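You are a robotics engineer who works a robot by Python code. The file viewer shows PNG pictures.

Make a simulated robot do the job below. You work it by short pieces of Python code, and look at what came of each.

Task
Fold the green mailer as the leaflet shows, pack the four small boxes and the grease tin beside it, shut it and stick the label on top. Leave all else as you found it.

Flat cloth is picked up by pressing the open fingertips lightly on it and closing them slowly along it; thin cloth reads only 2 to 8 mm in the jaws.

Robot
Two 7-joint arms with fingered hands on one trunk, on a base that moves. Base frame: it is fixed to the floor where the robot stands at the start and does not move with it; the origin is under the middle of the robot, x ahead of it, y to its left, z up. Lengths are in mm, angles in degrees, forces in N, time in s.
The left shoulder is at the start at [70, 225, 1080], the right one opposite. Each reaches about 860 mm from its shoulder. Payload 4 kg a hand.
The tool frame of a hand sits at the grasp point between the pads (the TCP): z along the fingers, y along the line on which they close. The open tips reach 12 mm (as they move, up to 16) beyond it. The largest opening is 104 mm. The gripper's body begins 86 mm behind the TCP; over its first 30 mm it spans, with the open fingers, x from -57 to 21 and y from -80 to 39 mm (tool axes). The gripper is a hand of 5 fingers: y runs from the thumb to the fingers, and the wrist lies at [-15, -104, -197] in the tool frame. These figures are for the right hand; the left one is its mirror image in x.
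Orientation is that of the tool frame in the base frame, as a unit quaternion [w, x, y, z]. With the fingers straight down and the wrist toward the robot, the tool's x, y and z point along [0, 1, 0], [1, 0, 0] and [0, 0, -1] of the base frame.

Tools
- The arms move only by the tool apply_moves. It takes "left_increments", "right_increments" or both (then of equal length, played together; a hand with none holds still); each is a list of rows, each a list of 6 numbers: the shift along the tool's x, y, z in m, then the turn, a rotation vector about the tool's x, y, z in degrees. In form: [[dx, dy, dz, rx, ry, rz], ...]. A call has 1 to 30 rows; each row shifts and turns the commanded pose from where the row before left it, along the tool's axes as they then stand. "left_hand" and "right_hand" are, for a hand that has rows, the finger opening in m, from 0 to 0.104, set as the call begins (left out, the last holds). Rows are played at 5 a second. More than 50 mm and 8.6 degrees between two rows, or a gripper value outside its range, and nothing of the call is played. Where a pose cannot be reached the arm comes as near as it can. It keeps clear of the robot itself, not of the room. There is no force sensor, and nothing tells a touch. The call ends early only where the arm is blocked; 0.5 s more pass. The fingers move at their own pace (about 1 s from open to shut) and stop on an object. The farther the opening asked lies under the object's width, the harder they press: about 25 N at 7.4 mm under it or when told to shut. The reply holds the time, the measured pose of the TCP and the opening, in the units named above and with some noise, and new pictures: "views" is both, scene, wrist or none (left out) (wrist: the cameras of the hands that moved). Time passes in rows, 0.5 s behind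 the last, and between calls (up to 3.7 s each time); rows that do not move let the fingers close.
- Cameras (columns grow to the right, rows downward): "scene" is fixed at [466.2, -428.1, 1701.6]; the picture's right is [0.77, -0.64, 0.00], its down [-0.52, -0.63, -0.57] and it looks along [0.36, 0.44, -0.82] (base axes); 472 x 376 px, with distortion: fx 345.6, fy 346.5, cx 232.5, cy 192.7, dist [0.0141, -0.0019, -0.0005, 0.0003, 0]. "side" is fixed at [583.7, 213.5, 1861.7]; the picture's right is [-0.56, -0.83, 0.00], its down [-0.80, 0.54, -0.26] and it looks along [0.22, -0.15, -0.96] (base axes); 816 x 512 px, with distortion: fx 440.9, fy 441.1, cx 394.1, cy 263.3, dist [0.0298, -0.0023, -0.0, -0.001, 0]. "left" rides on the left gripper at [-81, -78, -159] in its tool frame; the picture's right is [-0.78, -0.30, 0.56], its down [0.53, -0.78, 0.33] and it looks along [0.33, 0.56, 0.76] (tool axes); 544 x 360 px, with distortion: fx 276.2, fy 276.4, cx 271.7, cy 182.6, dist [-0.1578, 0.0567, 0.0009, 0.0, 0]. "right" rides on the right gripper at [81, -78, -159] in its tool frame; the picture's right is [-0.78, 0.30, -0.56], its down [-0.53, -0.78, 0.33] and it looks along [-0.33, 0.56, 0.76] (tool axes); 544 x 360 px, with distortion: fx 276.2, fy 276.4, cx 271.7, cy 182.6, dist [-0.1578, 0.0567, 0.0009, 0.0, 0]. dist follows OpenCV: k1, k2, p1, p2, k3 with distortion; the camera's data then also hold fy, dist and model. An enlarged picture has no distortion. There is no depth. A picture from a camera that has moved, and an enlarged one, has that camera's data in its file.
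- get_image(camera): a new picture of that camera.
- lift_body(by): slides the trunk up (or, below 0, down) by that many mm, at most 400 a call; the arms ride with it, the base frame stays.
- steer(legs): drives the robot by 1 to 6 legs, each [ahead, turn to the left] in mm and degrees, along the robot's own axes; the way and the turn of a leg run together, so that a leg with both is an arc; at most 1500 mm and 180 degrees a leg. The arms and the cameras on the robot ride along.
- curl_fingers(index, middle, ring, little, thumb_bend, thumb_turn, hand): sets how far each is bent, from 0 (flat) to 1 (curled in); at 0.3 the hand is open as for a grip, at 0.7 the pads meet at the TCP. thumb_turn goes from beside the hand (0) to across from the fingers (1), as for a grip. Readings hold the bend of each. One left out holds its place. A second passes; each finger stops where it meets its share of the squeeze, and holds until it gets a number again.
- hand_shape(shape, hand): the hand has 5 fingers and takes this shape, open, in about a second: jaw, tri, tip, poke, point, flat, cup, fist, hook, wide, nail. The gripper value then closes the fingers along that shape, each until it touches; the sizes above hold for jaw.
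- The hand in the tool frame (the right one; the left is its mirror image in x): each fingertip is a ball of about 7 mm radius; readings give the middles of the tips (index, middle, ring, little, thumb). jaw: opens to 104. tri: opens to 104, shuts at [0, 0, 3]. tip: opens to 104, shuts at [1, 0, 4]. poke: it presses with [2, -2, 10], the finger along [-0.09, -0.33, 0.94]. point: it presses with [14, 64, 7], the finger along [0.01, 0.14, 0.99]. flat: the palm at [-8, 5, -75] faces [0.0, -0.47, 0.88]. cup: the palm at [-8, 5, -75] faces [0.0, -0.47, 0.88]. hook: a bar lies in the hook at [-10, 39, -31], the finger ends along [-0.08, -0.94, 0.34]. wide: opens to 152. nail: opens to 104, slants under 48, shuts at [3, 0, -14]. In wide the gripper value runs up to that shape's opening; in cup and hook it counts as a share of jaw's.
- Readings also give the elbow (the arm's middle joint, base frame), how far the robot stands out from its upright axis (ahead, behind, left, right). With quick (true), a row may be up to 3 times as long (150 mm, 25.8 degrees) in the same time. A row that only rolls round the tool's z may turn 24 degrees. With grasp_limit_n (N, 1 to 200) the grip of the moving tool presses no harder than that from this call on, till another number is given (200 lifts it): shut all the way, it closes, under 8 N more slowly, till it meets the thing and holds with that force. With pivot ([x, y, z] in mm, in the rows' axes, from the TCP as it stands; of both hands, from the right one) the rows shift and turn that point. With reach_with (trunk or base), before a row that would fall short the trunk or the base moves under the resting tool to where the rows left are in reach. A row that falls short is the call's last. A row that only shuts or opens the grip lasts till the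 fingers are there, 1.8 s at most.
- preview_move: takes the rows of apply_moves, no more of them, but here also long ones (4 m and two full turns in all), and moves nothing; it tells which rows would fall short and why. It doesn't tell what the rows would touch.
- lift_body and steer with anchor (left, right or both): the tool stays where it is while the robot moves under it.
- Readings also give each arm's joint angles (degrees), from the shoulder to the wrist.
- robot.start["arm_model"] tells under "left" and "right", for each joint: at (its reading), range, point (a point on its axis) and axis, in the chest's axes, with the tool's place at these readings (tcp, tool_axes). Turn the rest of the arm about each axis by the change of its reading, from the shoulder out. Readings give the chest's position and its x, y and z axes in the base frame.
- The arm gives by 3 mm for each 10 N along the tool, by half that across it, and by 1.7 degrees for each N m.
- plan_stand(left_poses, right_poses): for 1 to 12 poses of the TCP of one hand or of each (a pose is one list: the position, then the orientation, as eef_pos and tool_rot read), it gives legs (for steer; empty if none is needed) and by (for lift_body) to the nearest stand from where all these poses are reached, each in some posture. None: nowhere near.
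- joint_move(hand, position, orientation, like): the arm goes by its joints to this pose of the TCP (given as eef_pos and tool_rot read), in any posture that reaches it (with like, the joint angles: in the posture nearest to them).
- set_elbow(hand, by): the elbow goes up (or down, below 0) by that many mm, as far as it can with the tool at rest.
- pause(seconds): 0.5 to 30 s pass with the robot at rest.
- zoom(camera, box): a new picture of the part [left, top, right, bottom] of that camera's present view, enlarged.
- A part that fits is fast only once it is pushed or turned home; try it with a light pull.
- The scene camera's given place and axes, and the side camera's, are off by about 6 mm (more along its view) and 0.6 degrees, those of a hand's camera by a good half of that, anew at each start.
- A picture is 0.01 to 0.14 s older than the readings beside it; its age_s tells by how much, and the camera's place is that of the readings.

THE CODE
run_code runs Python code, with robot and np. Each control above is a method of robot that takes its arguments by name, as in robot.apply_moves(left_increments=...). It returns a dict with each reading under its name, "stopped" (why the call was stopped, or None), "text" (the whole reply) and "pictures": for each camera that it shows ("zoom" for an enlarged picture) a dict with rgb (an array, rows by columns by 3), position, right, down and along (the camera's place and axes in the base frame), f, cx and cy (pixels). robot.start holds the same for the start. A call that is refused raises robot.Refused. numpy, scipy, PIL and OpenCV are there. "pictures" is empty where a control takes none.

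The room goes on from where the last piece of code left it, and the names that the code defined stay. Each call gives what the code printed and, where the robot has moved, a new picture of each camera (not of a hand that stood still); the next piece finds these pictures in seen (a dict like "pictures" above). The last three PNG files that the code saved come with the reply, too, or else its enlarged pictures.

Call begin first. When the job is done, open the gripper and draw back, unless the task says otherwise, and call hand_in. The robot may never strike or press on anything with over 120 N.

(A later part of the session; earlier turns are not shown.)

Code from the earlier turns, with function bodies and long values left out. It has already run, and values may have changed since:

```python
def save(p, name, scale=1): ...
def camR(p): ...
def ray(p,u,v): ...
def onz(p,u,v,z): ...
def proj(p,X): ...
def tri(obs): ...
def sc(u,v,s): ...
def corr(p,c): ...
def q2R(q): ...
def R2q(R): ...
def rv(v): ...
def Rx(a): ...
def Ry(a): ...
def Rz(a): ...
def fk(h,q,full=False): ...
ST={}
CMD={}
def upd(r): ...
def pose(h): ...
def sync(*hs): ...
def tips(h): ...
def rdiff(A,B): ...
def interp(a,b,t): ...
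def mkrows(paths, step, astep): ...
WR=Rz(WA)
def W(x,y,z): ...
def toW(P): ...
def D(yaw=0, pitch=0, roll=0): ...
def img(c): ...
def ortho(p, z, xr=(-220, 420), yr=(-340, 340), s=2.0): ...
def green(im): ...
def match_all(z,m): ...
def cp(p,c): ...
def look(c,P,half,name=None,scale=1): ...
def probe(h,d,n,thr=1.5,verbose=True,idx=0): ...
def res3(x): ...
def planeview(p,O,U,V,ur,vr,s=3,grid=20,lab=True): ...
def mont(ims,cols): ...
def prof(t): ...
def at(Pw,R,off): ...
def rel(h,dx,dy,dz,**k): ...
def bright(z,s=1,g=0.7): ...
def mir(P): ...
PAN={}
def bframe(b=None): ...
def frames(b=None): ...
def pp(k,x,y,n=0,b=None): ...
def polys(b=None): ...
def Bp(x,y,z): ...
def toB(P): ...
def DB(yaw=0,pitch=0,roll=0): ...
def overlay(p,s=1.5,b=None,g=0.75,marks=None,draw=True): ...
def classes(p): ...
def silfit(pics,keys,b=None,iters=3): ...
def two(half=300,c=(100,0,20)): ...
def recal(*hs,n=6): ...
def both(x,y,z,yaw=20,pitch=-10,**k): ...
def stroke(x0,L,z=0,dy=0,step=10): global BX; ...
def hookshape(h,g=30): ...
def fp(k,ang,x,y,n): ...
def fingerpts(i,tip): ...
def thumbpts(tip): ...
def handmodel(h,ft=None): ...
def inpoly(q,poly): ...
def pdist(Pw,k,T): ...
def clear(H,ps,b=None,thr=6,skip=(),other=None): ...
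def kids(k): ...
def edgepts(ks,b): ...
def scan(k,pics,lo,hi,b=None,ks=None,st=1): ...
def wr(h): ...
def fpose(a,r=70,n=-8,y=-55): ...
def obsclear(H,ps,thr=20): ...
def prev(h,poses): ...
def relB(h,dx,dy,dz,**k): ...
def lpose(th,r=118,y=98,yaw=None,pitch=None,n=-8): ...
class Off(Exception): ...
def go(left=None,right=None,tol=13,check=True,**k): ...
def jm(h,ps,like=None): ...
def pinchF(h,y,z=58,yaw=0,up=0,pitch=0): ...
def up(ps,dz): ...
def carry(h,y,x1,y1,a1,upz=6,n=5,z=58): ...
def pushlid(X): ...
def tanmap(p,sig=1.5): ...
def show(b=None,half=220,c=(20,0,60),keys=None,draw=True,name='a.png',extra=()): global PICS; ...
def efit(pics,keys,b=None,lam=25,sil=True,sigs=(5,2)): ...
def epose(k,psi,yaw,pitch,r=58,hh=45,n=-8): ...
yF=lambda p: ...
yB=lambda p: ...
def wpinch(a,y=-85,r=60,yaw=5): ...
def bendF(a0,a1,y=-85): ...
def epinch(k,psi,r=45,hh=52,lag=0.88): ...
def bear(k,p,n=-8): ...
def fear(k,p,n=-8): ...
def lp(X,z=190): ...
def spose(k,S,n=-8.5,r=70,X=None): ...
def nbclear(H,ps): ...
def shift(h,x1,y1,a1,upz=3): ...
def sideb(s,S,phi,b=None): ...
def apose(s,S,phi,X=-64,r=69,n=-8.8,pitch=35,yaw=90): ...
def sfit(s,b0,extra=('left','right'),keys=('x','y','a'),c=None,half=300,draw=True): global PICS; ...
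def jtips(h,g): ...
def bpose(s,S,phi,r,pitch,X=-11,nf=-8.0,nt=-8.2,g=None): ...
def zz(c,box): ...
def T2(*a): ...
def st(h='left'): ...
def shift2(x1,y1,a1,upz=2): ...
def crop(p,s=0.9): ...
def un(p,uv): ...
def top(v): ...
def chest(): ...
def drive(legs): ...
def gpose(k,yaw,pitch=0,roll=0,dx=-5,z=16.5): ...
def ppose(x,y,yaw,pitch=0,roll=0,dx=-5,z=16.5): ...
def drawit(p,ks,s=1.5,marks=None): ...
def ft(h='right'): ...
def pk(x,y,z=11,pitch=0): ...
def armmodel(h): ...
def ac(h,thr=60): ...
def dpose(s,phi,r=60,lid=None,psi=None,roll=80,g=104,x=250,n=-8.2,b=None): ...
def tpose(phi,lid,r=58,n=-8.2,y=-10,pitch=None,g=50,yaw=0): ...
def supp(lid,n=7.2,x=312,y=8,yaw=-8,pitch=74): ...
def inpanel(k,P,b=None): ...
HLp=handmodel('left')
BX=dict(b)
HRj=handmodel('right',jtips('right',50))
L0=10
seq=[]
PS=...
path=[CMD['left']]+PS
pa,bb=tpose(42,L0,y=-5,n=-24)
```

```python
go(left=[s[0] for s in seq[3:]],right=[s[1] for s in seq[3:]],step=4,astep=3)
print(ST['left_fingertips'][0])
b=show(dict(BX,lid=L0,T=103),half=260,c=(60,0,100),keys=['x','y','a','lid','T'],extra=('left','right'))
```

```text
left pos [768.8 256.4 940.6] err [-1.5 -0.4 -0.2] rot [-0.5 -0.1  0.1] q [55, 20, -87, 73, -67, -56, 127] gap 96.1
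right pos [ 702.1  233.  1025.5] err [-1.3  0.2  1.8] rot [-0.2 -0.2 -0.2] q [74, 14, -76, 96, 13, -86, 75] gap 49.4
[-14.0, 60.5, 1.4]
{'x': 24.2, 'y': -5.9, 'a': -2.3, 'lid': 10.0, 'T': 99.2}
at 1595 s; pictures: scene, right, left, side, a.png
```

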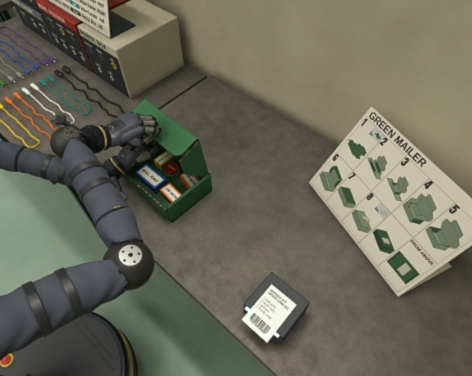

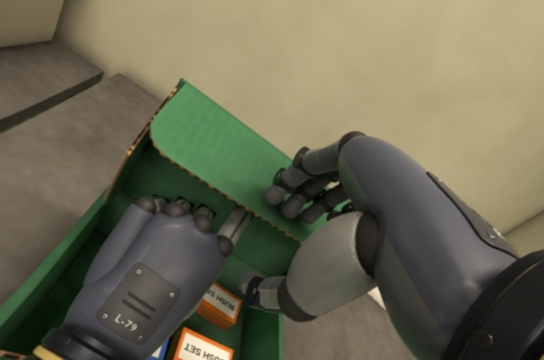

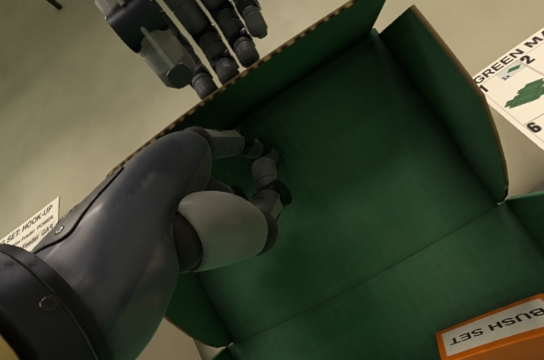

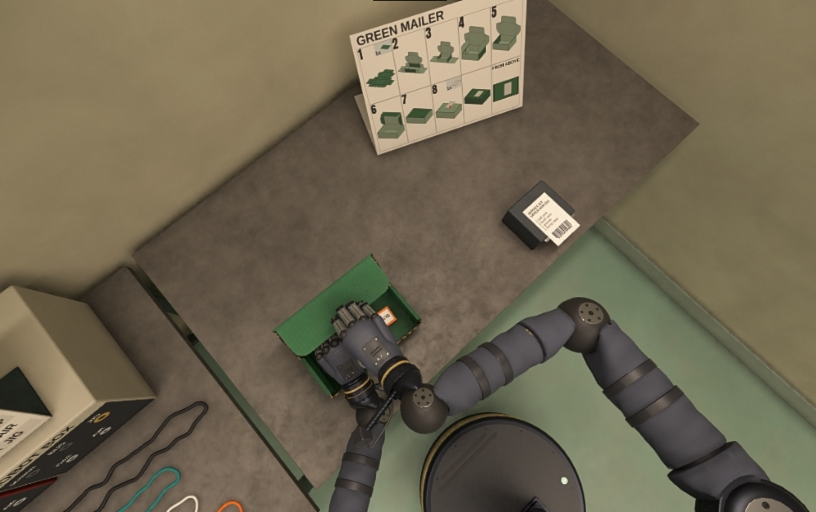

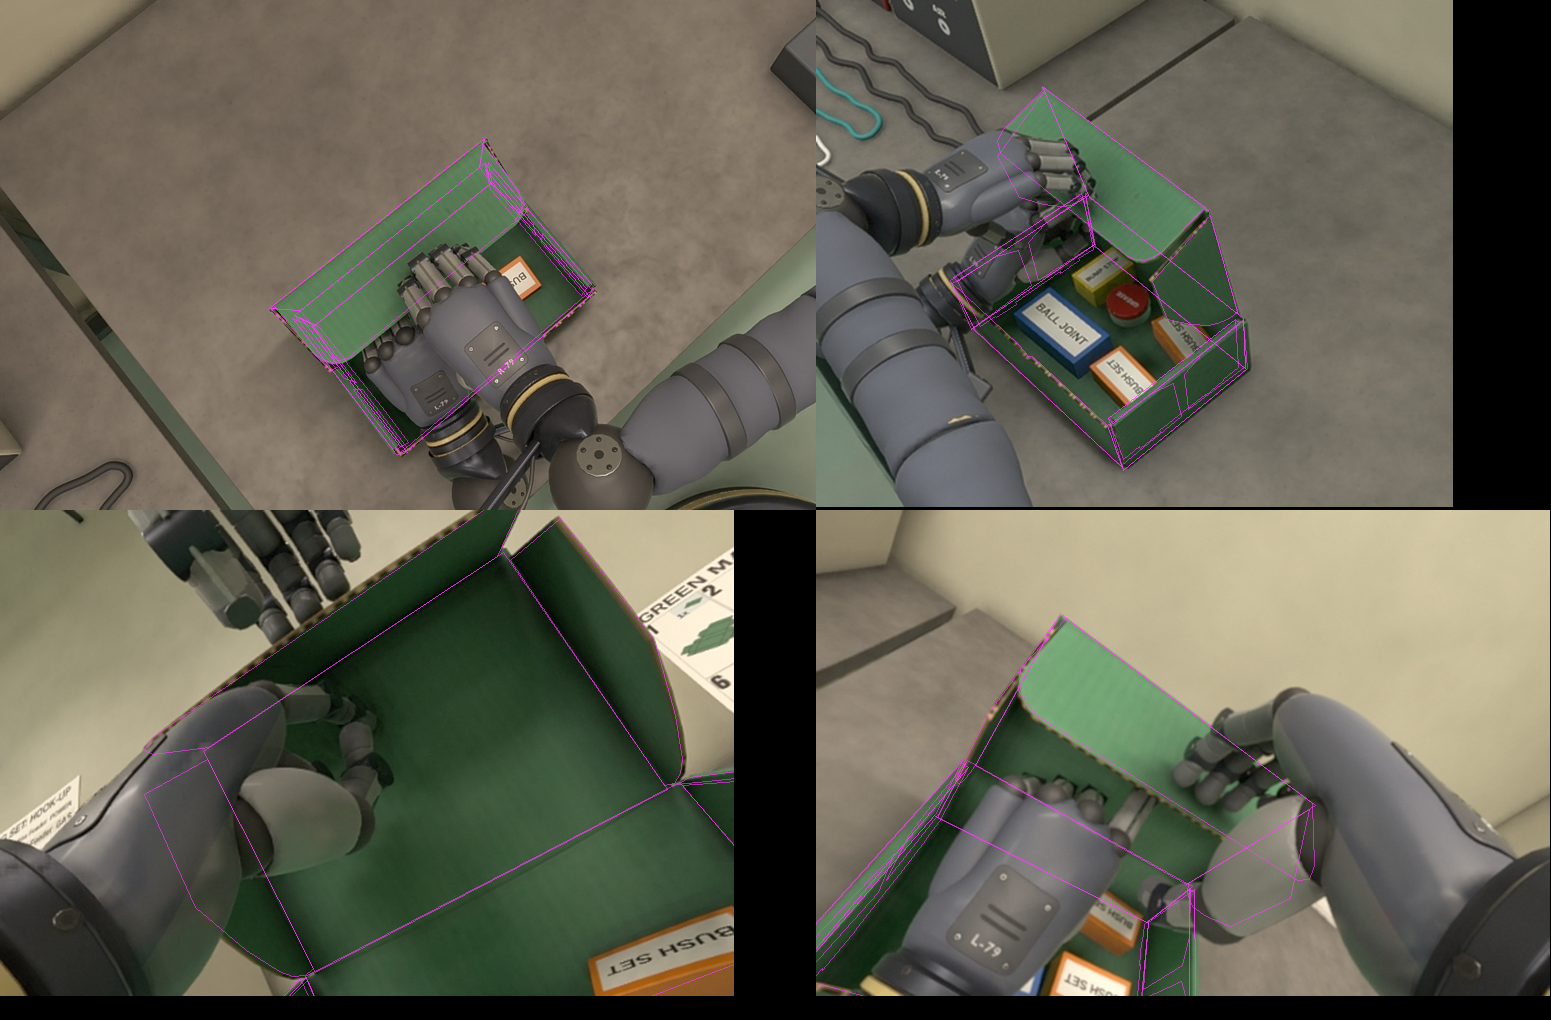

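```python
BX.update(x=24.0,y=-5.8,a=-2.3)
pr,bb=tpose(106,L0,y=-5,r=57)
bb=dict(BX,lid=L0,T=102)
p0=CMD['left']
def sh(ps,dx,dy,dz): return (ps[0]+WR@Rz(BX['a'])@np.array([dx,dy,dz],float),ps[1])
LP=[sh(p0,-30,5,0),sh(p0,-70,25,0),sh(p0,-110,60,5),(Wp(-110,170,945) if 'Wp' in globals() else W(-110,170,945),D(-30,70))]
for a_,b_ in zip([p0]+LP[:-1],LP):
    for t in (.33,.66,1): 
        q=interp(a_,b_,t); print(toW(q[0]).round(),clear(HLp,q,bb,thr=15,other=(HRj,pr)),obsclear(HLp,q,30))
print(prev('left',LP)[:300])
```

```text
[ 62.  18. 941.] idx1/other:idx3:8 idx1/T:9 idx2/T:10 idx3/lid:10 
[ 52.  20. 941.] idx1/T:6 idx2/T:6 palm/other:th3:7 
[ 42.  22. 941.] idx1/T:4 idx2/T:4 idx1/other:th3:7 
[ 29.  29. 941.] idx2/T:6 idx1/T:10 idx1/other:th3:11 idx3/T:11 
[ 16.  36. 941.] idx2/T:8 idx3/T:8 idx1/other:th3:14 
[  2.  43. 941.] idx3/T:14 idx2/T:15 idx1/other:th3:18 
[-10.  55. 942.]  
[-23.  68. 944.]  
[-36.  80. 946.]  
[-61. 110. 946.]  
[-85. 139. 945.]  
[-110.  170.  945.]  
every row is in reach
left fingertips at the last pose, as now bent (base frame): [[583.0, 362.0, 1002.0], [518.0, 412.0, 958.0], [520.0, 429.0, 957.0], [520.0, 442.0, 959.0], [547.0, 372.0, 983.0]]
at 1595 s; pictures: scene, side
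```

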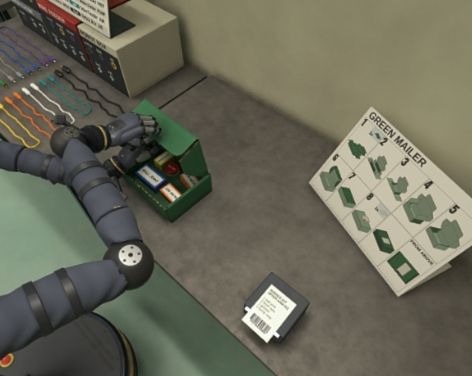

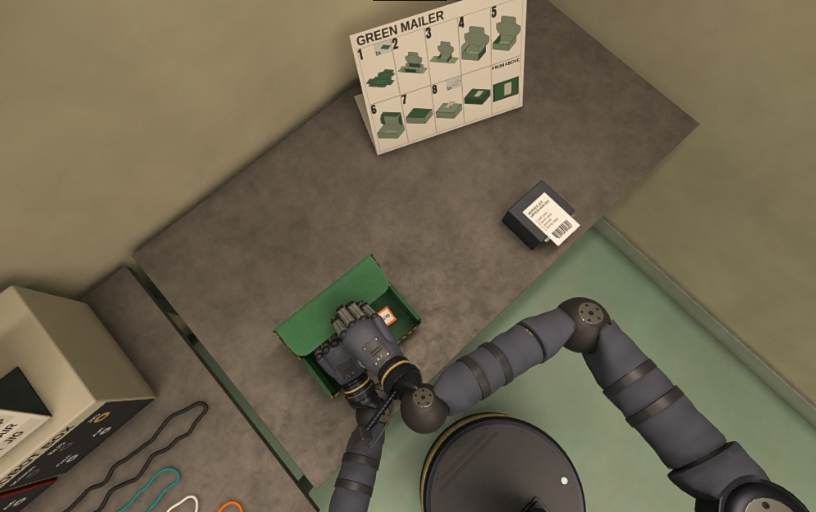

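```python
LP=[sh(p0,-12,10,-3),sh(p0,-35,20,-8),sh(p0,-75,35,-10),sh(p0,-110,60,-2),(W(-110,170,945),D(-30,70))]
ok=True
for a_,b_ in zip([p0]+LP[:-1],LP):
    for t in (.5,1): 
        q=interp(a_,b_,t); print(toW(q[0]).round(),clear(HLp,q,bb,thr=12,other=(HRj,pr)),obsclear(HLp,q,30))
go(right=pr,step=3)
go(left=LP[:2],step=5)
b=show(dict(BX,lid=L0,T=102),half=260,c=(60,0,100),keys=['x','y','a','lid','T'],extra=('left','right'))
```

```text
[ 66.  21. 939.] idx3/lid:7 idx1/T:11 idx1/other:idx3:11 
[ 60.  26. 938.] idx1/T:11 idx2/T:12 idx1/other:idx3:13 
[ 48.  32. 935.] idx1/T:10 idx2/T:10 idx2/other:idx3:18 
[ 37.  37. 933.] idx1/other:th3:22 
[ 17.  45. 932.] idx1/other:th3:24 
[ -2.  54. 931.]  
[-19.  67. 935.]  
[-36.  80. 939.]  
[-73. 125. 942.]  
[-110.  170.  945.]  
right pos [ 703.4  232.8 1021.2] err [-3.1  0.1  0.9] rot [ 0.  -0.1  0.1] q [73, 15, -77, 96, 11, -85, 76] gap 49.3
left pos [731.6 274.5 933.4] err [-1.8  1.5  0.6] rot [-0.2  0.  -0.1] q [53, 26, -88, 82, -67, -60, 125] gap 96.1
{'x': 27.1, 'y': -5.6, 'a': -2.7, 'lid': 9.5, 'T': 103.2}
at 1598 s; pictures: scene, right, left, side, a.png
```

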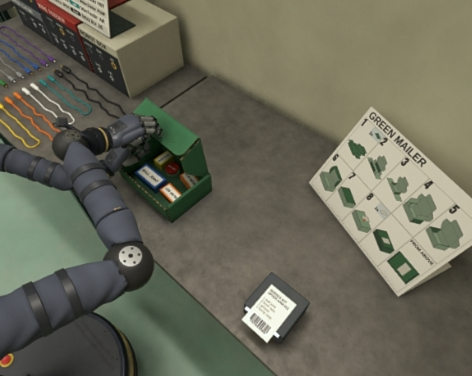

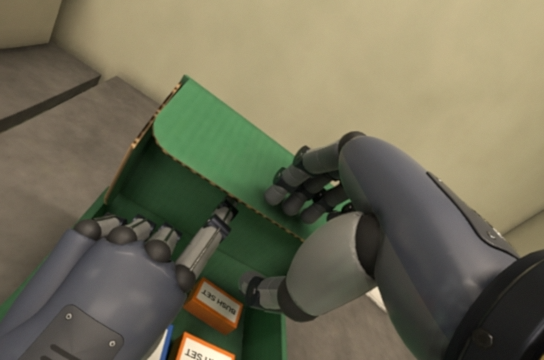

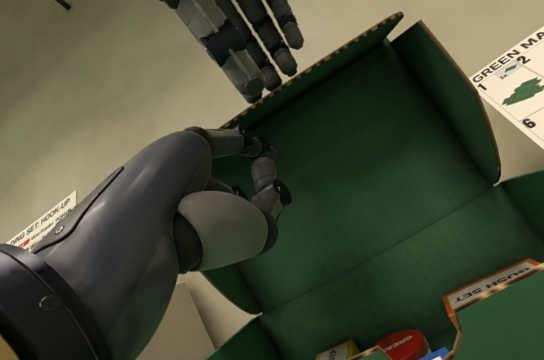

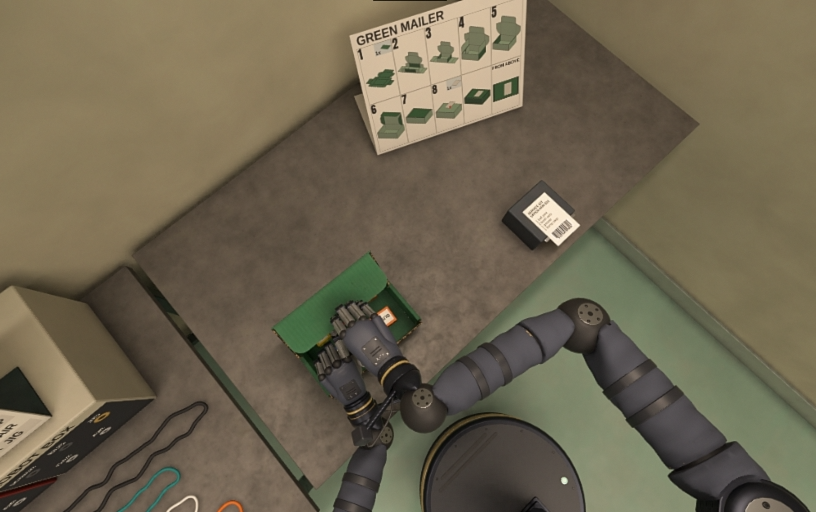

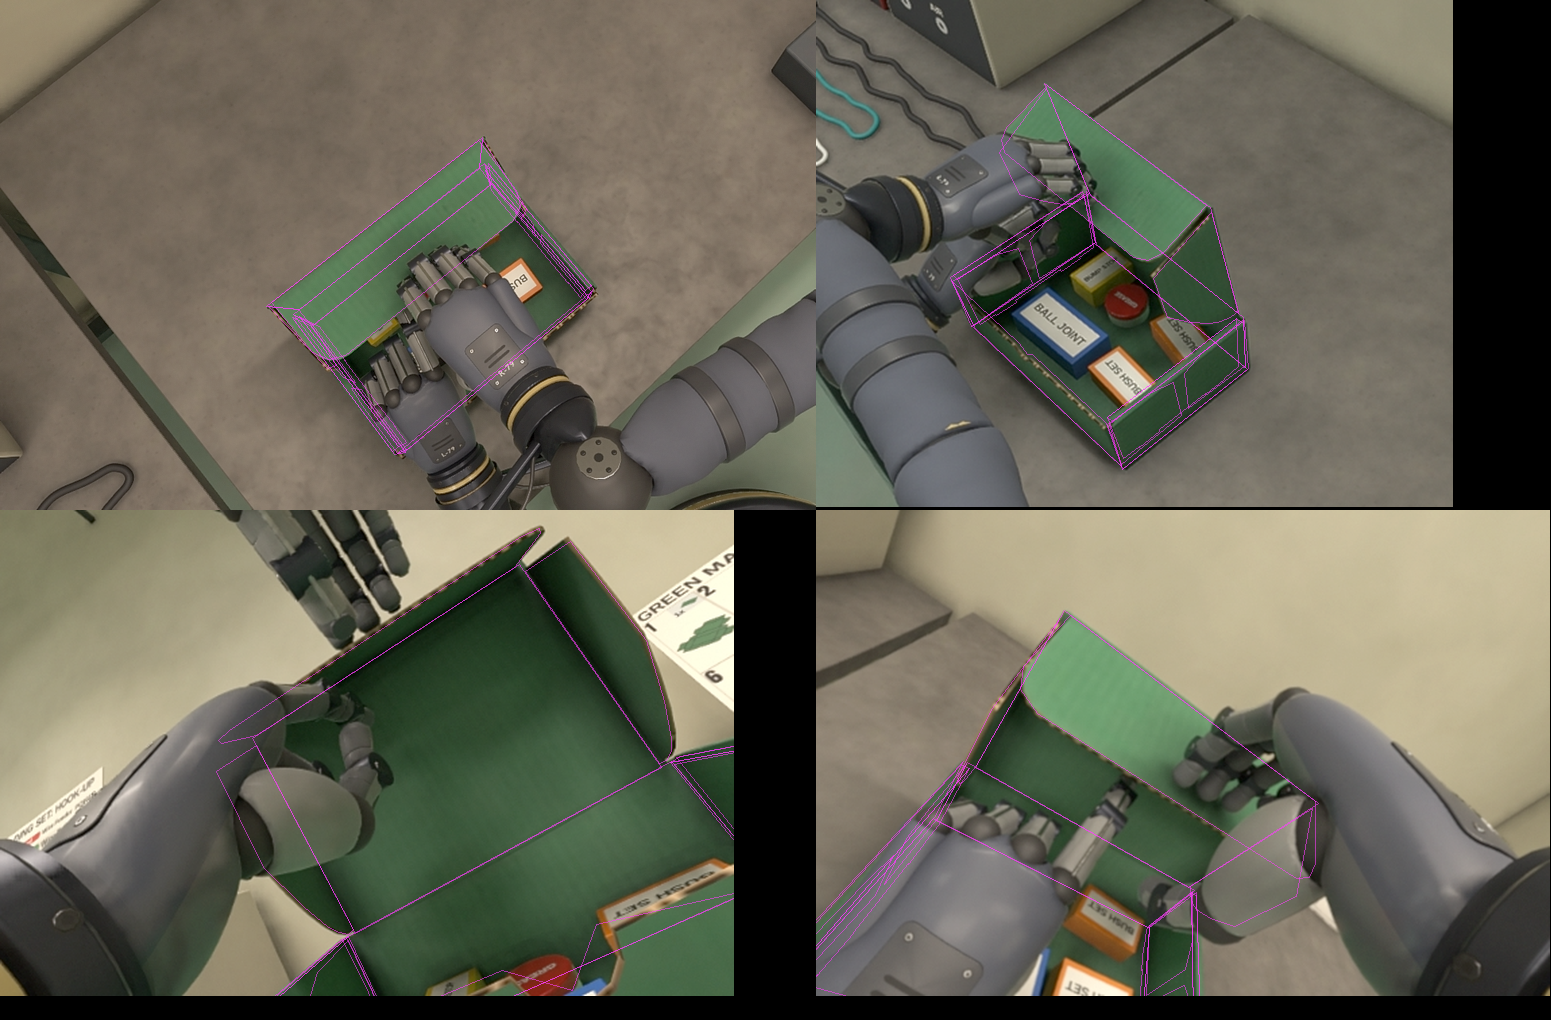

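```python
BX.update(x=26.5,y=-5.6,a=-2.6)
go(left=LP[2:],step=15)
print(inpanel('T',tips('right')[1],dict(BX,lid=9.5,T=103.2)))
go(right=[tpose(phi,L0,y=-5,r=r_)[0] for phi,r_ in((112,57),(120,56),(124,55))],step=4,astep=3)
b=show(dict(BX,lid=L0,T=120),half=260,c=(60,0,100),keys=['x','y','a','lid','T'],extra=('left','right'))
print(inpanel('T',tips('right')[1],b))
```

```text
left pos [566.8 384.5 942.7] err [-1.5  1.4 -2.3] rot [ 0.   0.2 -0.1] q [50, 63, -95, 109, -92, -55, 151] gap 96.1
[393.2  -4.5  -7.2]
right pos [ 716.2  235.3 1006.7] err [-3.8  0.9  6. ] rot [-0.7 -0.3 -0. ] q [70, 15, -81, 95, -3, -81, 82] gap 50.8
{'x': 26.5, 'y': -5.3, 'a': -2.2, 'lid': 7.5, 'T': 102.0}
[390.1  -4.1   6.9]
at 1603 s; pictures: scene, right, left, side, a.png
```

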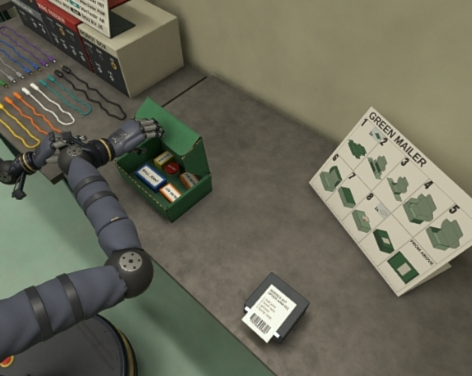

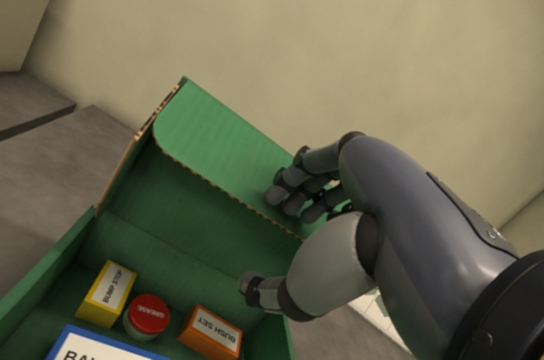

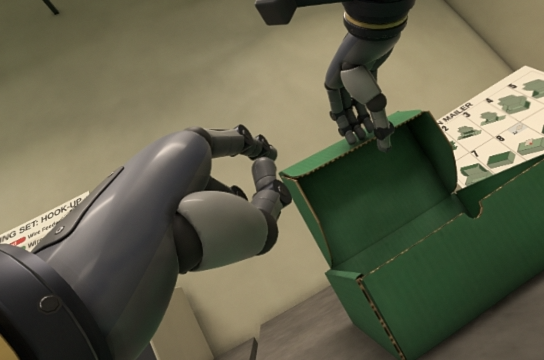

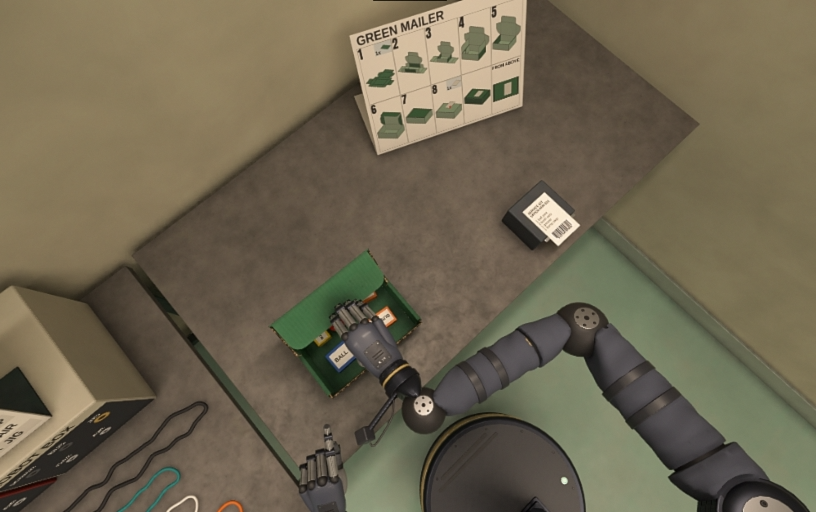

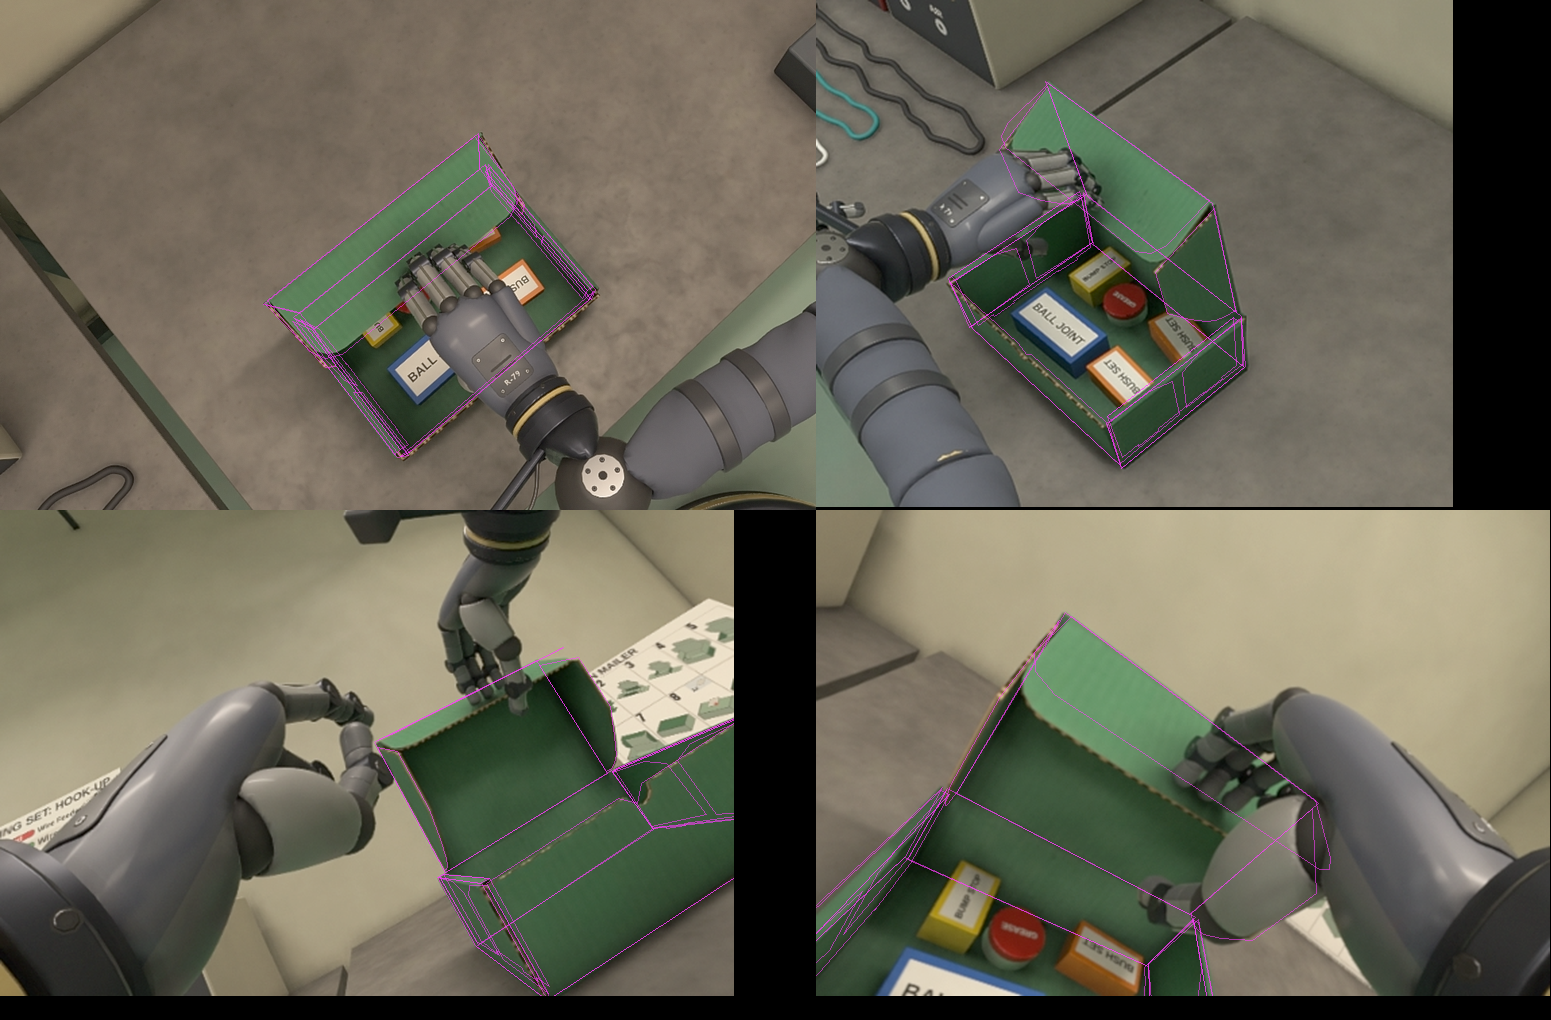

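```python
print({k:np.round(PAN[k][3],1).tolist() for k in('T','dL','lid')})
bb=dict(b,T=116)
def zp(cam,P,half):
    p=look(cam) if cam in('side','scene') else wr(cam)
    uv=proj(p,np.array([P]))[0]; return zz(cam,[int(uv[0]-half),int(uv[1]-half*.75),int(uv[0]+half),int(uv[1]+half*.75)])
```

```text
{'T': [[329.5, -112.0], [329.5, 112.0], [385.0, 112.0], [398.0, 106.0], [404.5, 93.0], [404.5, -93.0], [398.0, -106.0], [385.0, -112.0]], 'dL': [[168.0, 116.5], [170.0, 129.0], [176.0, 141.0], [184.0, 151.0], [205.0, 168.0], [236.0, 188.0], [297.0, 188.0], [323.0, 116.5]], 'lid': [[165.3, -116.5], [165.3, 116.5], [329.5, 116.5], [329.5, -116.5]]}
at 1603 s; pictures: none, as the robot has not moved
```

```python
ims=[]
for cam,y,half in(('side',112,35),('side',-112,35),('right',112,60),('left',112,45),('scene',-112,25),('left',-112,35)):
    p=zp(cam,pp('T',370,y,0,bb),half); im=bright(p,1,0.7); ims.append(im.resize((520,390)))
mont(ims,3).save('a.png')
```

```text
Traceback (most recent call last):
  File "code195", line 4, in <module>
    p=zp(cam,pp('T',370,y,0,bb),half); im=bright(p,1,0.7); ims.append(im.resize((520,390)))
  File "code194", line 6, in zp
    p=look(cam) if cam in('side','scene') else wr(cam)
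      ~~~~^^^^^
TypeError: look() missing 2 required positional arguments: 'P' and 'half'
at 1603 s; pictures: none, as the robot has not moved
```

```python
def zp(cam,P,half):
    p=wr(cam)
    uv=proj(p,np.array([P]))[0]; return zz(cam,[int(uv[0]-half),int(uv[1]-half*.75),int(uv[0]+half),int(uv[1]+half*.75)])
ims=[]
for cam,y,half in(('side',112,35),('side',-112,35),('right',112,60),('left',112,45),('scene',-112,25),('left',-112,35)):
    p=zp(cam,pp('T',370,y,0,bb),half); im=bright(p,1,0.7); ims.append(im.resize((520,390)))
mont(ims,3).save('a.png')
```

```text
at 1603 s; pictures: a.png
```

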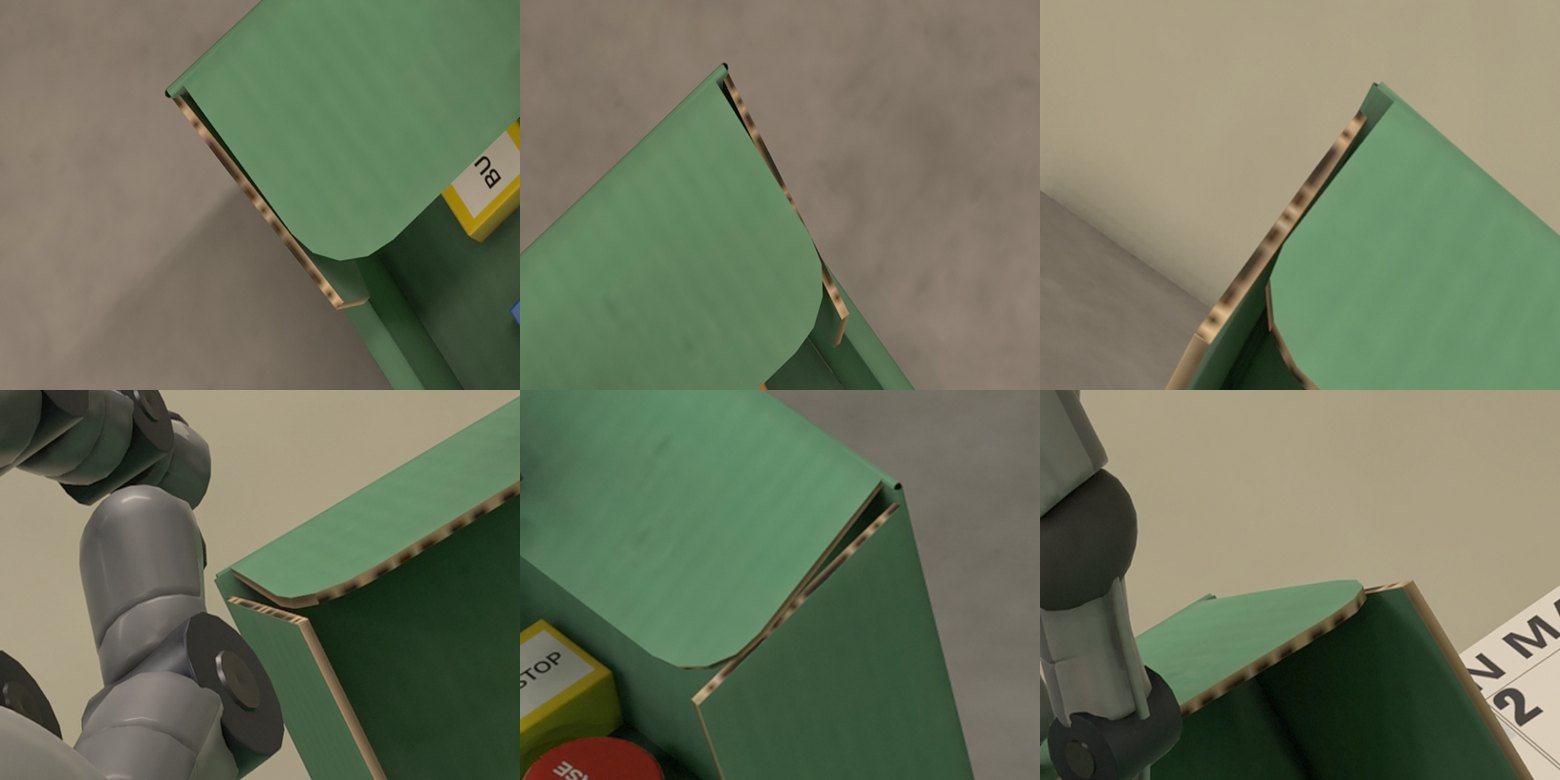

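```python
go(right=[tpose(phi,l_,y=-5,r=r_,n=n_)[0] for phi,l_,r_,n_ in((112,9,58,-8.2),(100,11,58,-8.2),(85,13,58,-8.2),(72,14,58,-12),(60,14,58,-25))],step=5,astep=3)
b=show(dict(BX,lid=15,T=85),half=260,c=(60,0,100),keys=['x','y','a','lid','T','dL','dR'],extra=('left','right'))
```

```text
right pos [ 703.2  231.4 1081.8] err [-1.1 -1.5 -1. ] rot [ 0.2 -0.1 -0.2] q [80, 11, -67, 88, 29, -92, 65] gap 50.4
{'x': 23.5, 'y': -6.8, 'a': -2.2, 'lid': 9.0, 'T': 87.9, 'dL': 93.0, 'dR': 97.2}
at 1608 s; pictures: scene, right, side, a.png
```

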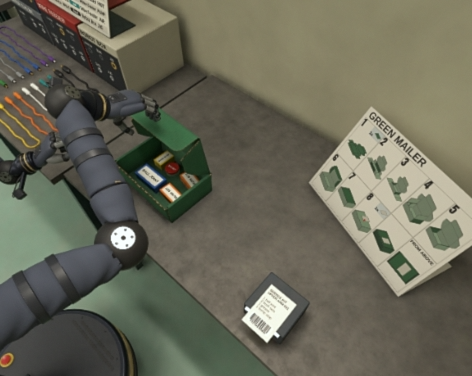

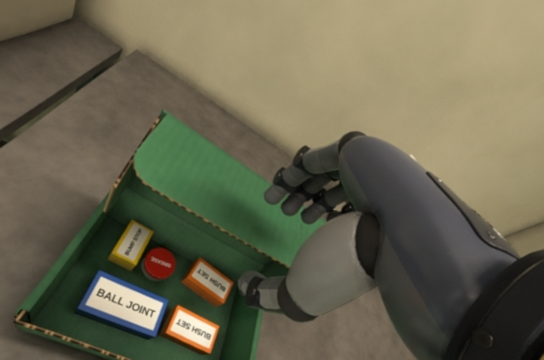

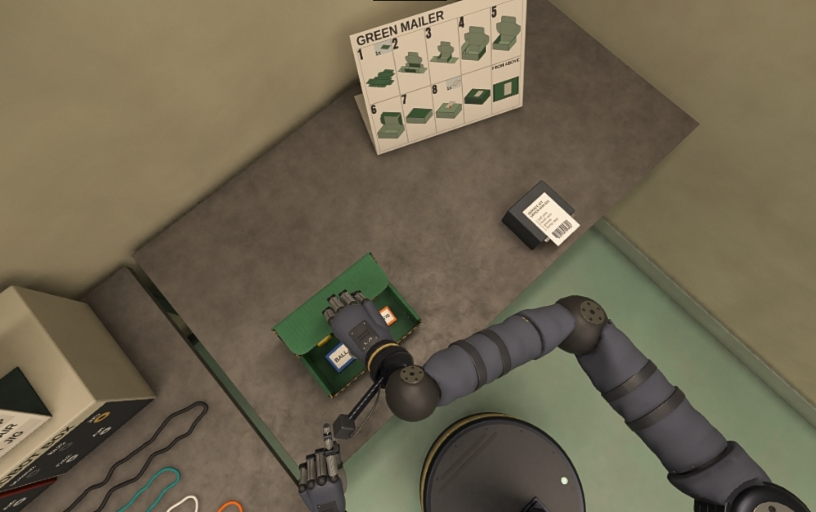

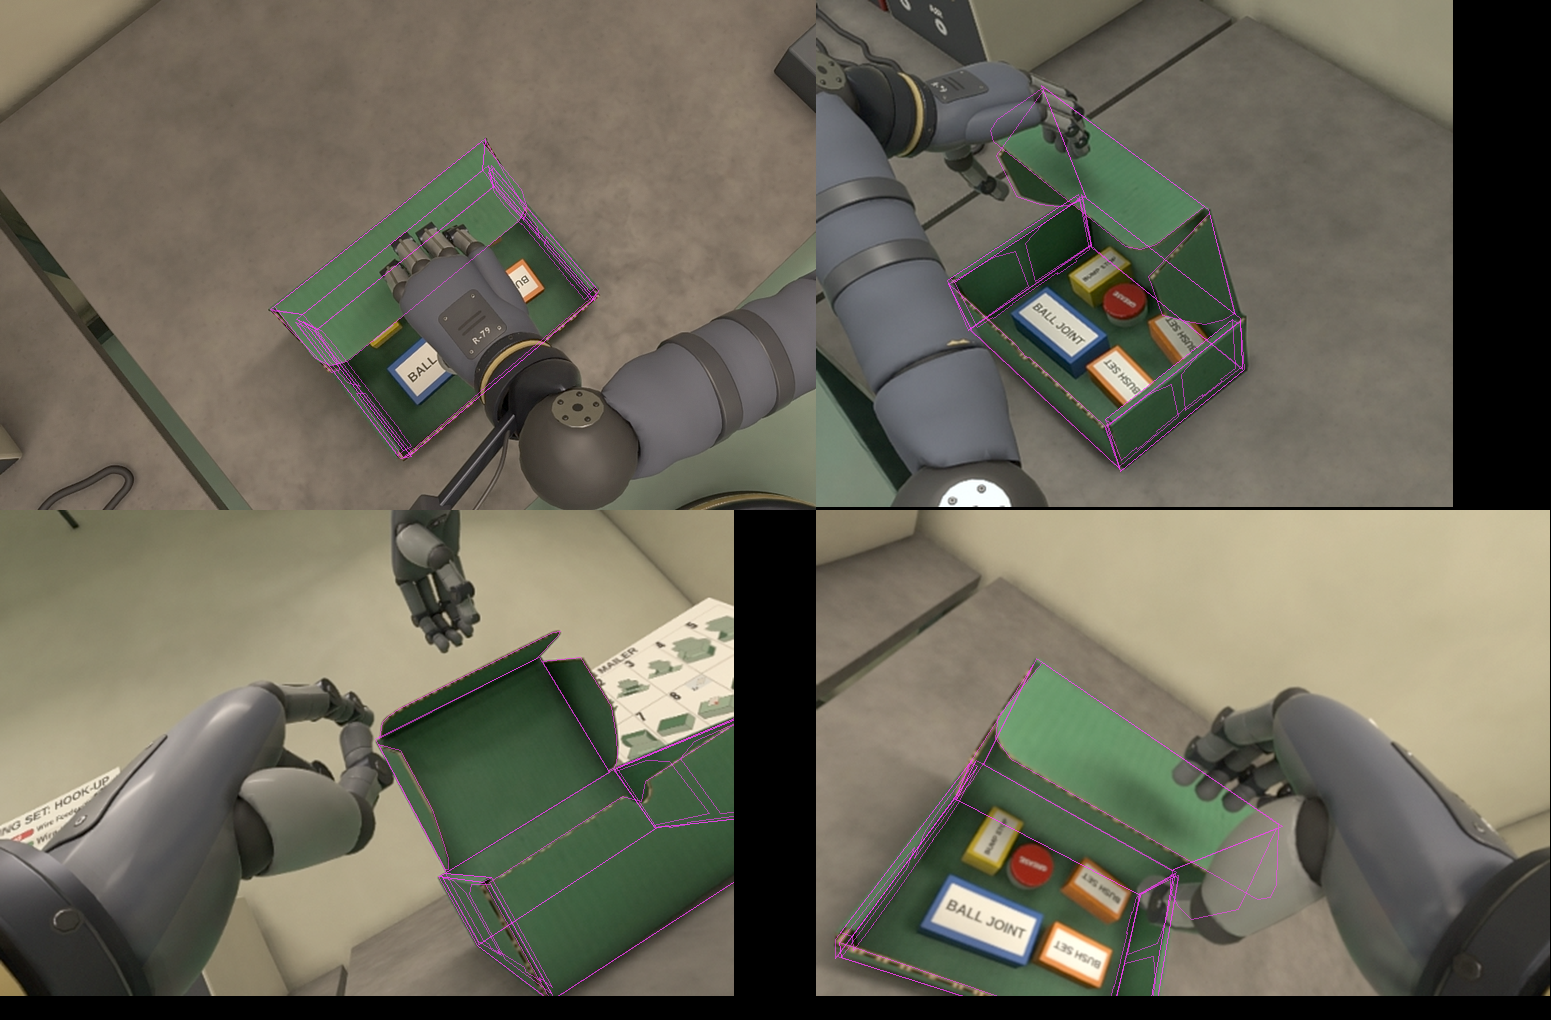

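```python
BX.update(x=24.0,y=-6.3,a=-2.2,lid=9,T=88)
go(rg=100,hold=3)
FT=np.array(ST['right_fingertips']); print(FT)
HRo=handmodel('right')
def cpose(th,s,pitch=0,n=-8.4,y=0,T=88):
    bb=dict(BX,lid=180-BX['B']-th,T=T)
    return at(pp('lid',329.5-s,y,n,bb),DB(0,pitch),[0,FT[:2,1].mean(),FT[:2,2].mean()]),bb
def thumbT(ps,bb):
    # tuck angle at which the thumb just touches it
    P=ps[0]+ps[1]@FT[4]
    for T in np.arange(60,130,.25):
        q=inpanel('T',P,dict(bb,T=T))
        if q[2]<-8.6: return T,round(q[0]-329.5,1),toB(P).round(1)
for th,s,pit,n in((83.5,-25,5,-22),(83.5,30,5,-22),(83.5,30,5,-8.4),(65,30,3,-8.4),(45,35,0,-8.4),(36,60,0,-8.4),(32,88,0,-8.4),(32,104,0,-8.4),(26,103,5,-8.4),(21,103,10,-8.4),(20,80,5,-8.4),(18,45,0,-8.4),(0,35,0,-8.4)):
    ps,bb=cpose(th,s,pit,n); t=thumbT(ps,bb); bb['T']=max(88,t[0]) if t else 88
    print(th,s,t,'tip',toB(pp('T',404.5,0,0,bb)).round(),clear(HRo,ps,bb,thr=10,other=(HLp,CMD['left'])))
```

```text
right pos [ 703.1  231.5 1081.6] err [-1.2 -1.4 -1.2] rot [ 0.2 -0.1 -0.2] q [80, 11, -67, 88, 29, -92, 65] gap 94.4
[[  5.4  57.5   2.9]
 [-11.2  57.4   3.9]
 [-28.2  56.8   0.7]
 [-42.1  53.1 -18.2]
 [ -0.1 -58.2   2.3]]
83.5 -25 (np.float64(78.0), np.float64(97.6), array([-27.3,  -0.1, 262.7])) tip [ -6.   0. 238.] 
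83.5 30 (np.float64(110.75), np.float64(96.7), array([-21.1,  -0.1, 208.1])) tip [  2.  -0. 210.] lit3/lid:5 lit2/lid:6 lit3/T:6 lit2/T:6
83.5 30 (np.float64(108.25), np.float64(109.9), array([-34.6,  -0.1, 206.5])) tip [  1.   0. 213.] lit3/lid:-7 lit3/T:-7 idx2/lid:-1 ring3/lid:-0 idx2/T:-0 mid3/lid:0
65 30 (np.float64(86.75), np.float64(99.1), array([-77.1,  -0.1, 201.4])) tip [-51.   0. 201.] mid3/lid:-0 idx3/lid:0 ring3/lid:1 lit3/lid:4 lit3/T:4 lit2/T:7
45 35 (np.float64(62.5), np.float64(86.4), array([-113.5,   -0.1,  179.6])) tip [-83.   0. 146.] mid3/lid:-0 idx3/lid:0 ring3/lid:2
36 60 (np.float64(67.25), np.float64(67.4), array([-107.5,   -0.1,  150.4])) tip [-91.   0. 119.] mid3/lid:-0 idx3/lid:1 ring3/lid:2
32 88 (np.float64(88.0), np.float64(52.3), array([-88.3,  -0.1, 129.8])) tip [-94.   0. 106.] mid3/lid:-0 th3/T:0 idx3/lid:1 ring3/lid:2 th2/T:5
32 104 (np.float64(105.5), np.float64(51.5), array([-74.7,  -0.1, 121.3])) tip [-73.   0.  96.] th1/T:-4 th1/lid:-4 th2/T:-2 th3/T:-2 th2/lid:-2 mid3/lid:-0
26 103 (np.float64(103.75), np.float64(49.6), array([-79.1,  -0.1, 106.6])) tip [-76.  -0.  80.] th1/T:-2 th1/lid:-2 th2/T:-2 th3/T:-2 th2/lid:-1 mid3/lid:-0
21 103 (np.float64(103.75), np.float64(49.6), array([-80.7,  -0.1,  92. ])) tip [-75.  -0.  66.] th1/T:-2 th1/lid:-2 th2/T:-2 th3/T:-2 th2/lid:-1 mid3/lid:-0
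20 80 (np.float64(68.25), np.float64(46.0), array([-104. ,   -0.1,  108.9])) tip [-95.   0.  68.] mid3/lid:-0 idx3/lid:1 ring3/lid:2
18 45 (np.float64(60.0), np.float64(55.4), array([-138.9,   -0.1,  127.1])) tip [-94.   0.  61.] mid3/lid:-0 idx3/lid:1 ring3/lid:2
0 35 (np.float64(60.0), np.float64(32.1), array([-157.3,   -0.1,   90.7])) tip [-79.  -0.   6.] mid3/lid:-0 idx3/lid:1 ring3/lid:3
at 1614 s; pictures: scene, right, side
```

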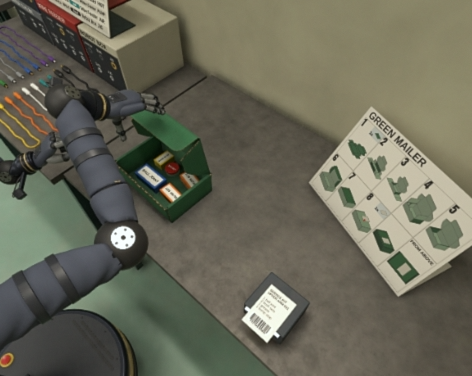

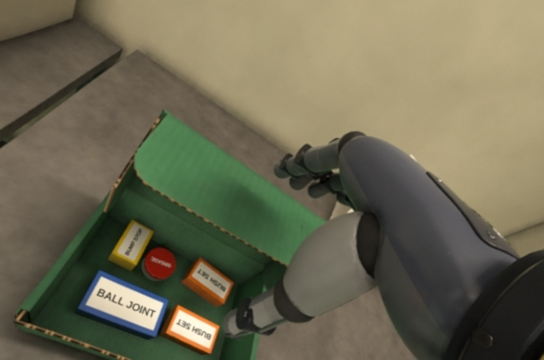

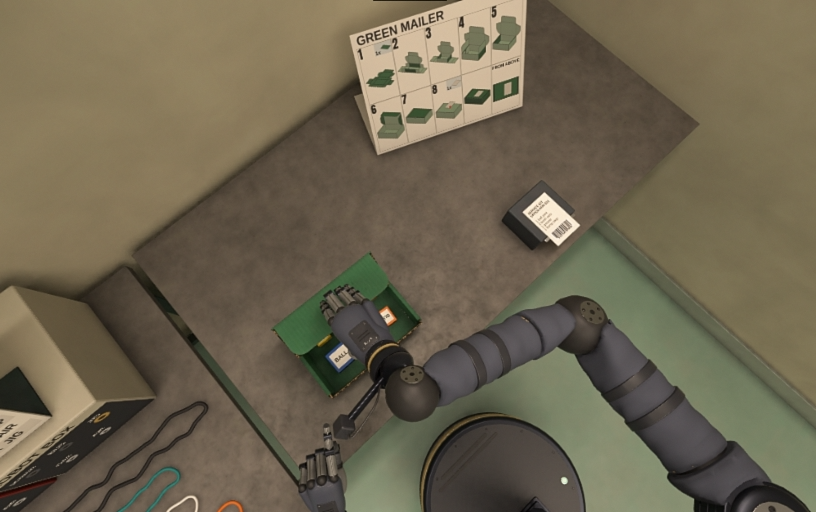

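```python
print(thumbpts(FT[4]).round() if hasattr(thumbpts(FT[4]),'round') else thumbpts(FT[4]))
from scipy.optimize import brentq
def wedge(th,T,r,ft):
    bb=dict(BX,lid=180-BX['B']-th,T=T); Pt=pp('T',329.5+r,0,-8.6,bb); f=np.array([0,ft[:2,1].mean(),ft[:2,2].mean()]); v=f-ft[4]; L=np.hypot(v[1],v[2])
    s=brentq(lambda s:np.linalg.norm(pp('lid',329.5-s,0,-8.4,bb)-Pt)-L,10,160)
    d=toB(pp('lid',329.5-s,0,-8.4,bb))-toB(Pt); pit=np.degrees(np.arctan2(d[2],d[0])+np.arctan2(v[2],v[1]))
    return at(Pt,DB(0,pit),ft[4]),bb,s,pit
for gt,gf in((100,100),(80,80),(60,60),(60,104),(40,104)):
    ft=jtips('right',gf); ft[4]=jtips('right',gt)[4]; H=handmodel('right',ft)
    for r in (42,48):
        ps,bb,s,pit=wedge(26,104,r,ft); print(gt,gf,r,'s %.0f pit %.1f'%(s,pit),clear(H,ps,bb,thr=12,skip=('lid',)))
```

```text
[array([  4., -27., -95.]), array([  2.1, -41.4, -51.3]), array([  0.8, -51.3, -19.8]), array([ -0.1, -58.2,   2.3])]
100 100 42 s 104 pit 1.0 th2/T:-4 th3/T:-3 th1/T:2
100 100 48 s 103 pit 4.3 th2/T:-2 th3/T:-2 th1/T:-1
80 80 42 s 81 pit 7.4 th3/T:0 th2/T:2 th1/T:8
80 80 48 s 79 pit 11.7 th3/T:0 th2/T:4 th1/T:9
60 60 42 s 56 pit 18.1 th3/T:0 th2/T:10
60 60 48 s 51 pit 24.6 th3/T:0 th2/T:12
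60 104 42 s 84 pit 6.6 th3/T:0 th2/T:6
60 104 48 s 81 pit 10.7 th3/T:0 th2/T:7
40 104 42 s 72 pit 10.9 th3/T:0 th2/T:10
40 104 48 s 69 pit 15.8 th3/T:0 th2/T:12
at 1614 s; pictures: none, as the robot has not moved
```

```python
ft72=jtips('right',72); ps,bb,s72,p72=wedge(26,104,46,ft72); print(s72,p72)
A=[cpose(83.5,-30,8,-24),cpose(83.5,25,5,-26),cpose(78,28,5,-13),cpose(65,30,3,-8.4),cpose(55,36,2,-8.4),cpose(47,46,2,-8.4),cpose(41,56,3,-8.4),cpose(35,s72,p72-9,-8.4)]
for t in (.25,.5,.75,1): print(clear(HRo,interp(CMD['right'],A[0][0],t),BX,thr=15))
for ps,bb in A: print(clear(HRo,ps,bb,thr=10,other=(HLp,CMD['left'])))
print(prev('right',[a[0] for a in A]+[cpose(21,s72,p72+5)[0],cpose(0,35,0)[0]])[:200])
go(right=[a[0] for a in A[:2]],step=12)
go(right=[a[0] for a in A[2:5]],step=7,astep=3)
b=show(A[4][1],half=240,c=(20,0,80),keys=['x','y','a','lid','T'],extra=('left','right'))
```

```text
69.71907505726732 14.128699157793344





th2/T:-4 th3/T:-2
lit3/lid:1 lit3/T:1 lit2/T:4 ring3/lid:4 lit2/lid:4 mid3/lid:5
mid3/lid:-0 idx3/lid:0 ring3/lid:1 lit3/lid:4 lit3/T:4 lit2/T:7
mid3/lid:-0 idx3/lid:0 ring3/lid:1 lit3/lid:8
mid3/lid:-0 idx3/lid:0 ring3/lid:1
mid3/lid:-0 idx3/lid:0 ring3/lid:2
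mid3/lid:-0 idx3/lid:1 ring3/lid:2 th3/T:9
every row is in reach
right fingertips at the last pose, as now bent (base frame): [[683.0, 229.0, 892.0], [684.0, 212.0, 891.0], [686.0, 196.0, 895.0], [685.0, 180.0, 913.0], [569.0, 211.0, 894.0]]
right pos [ 763.5  231.6 1022.5] err [-3.  -1.  -1.4] rot [0.3 0.1 0.1] q [79, 5, -65, 64, 35, -81, 53] gap 94.4
right pos [689.1 224.1 994.8] err [-1.1 -0.2 -0.6] rot [0.  0.1 0.4] q [74, 11, -67, 84, 35, -90, 63] gap 93.7
{'x': 21.8, 'y': -6.7, 'a': -2.4, 'lid': 41.8, 'T': 104.6}
at 1619 s; pictures: scene, right, side, a.png
```

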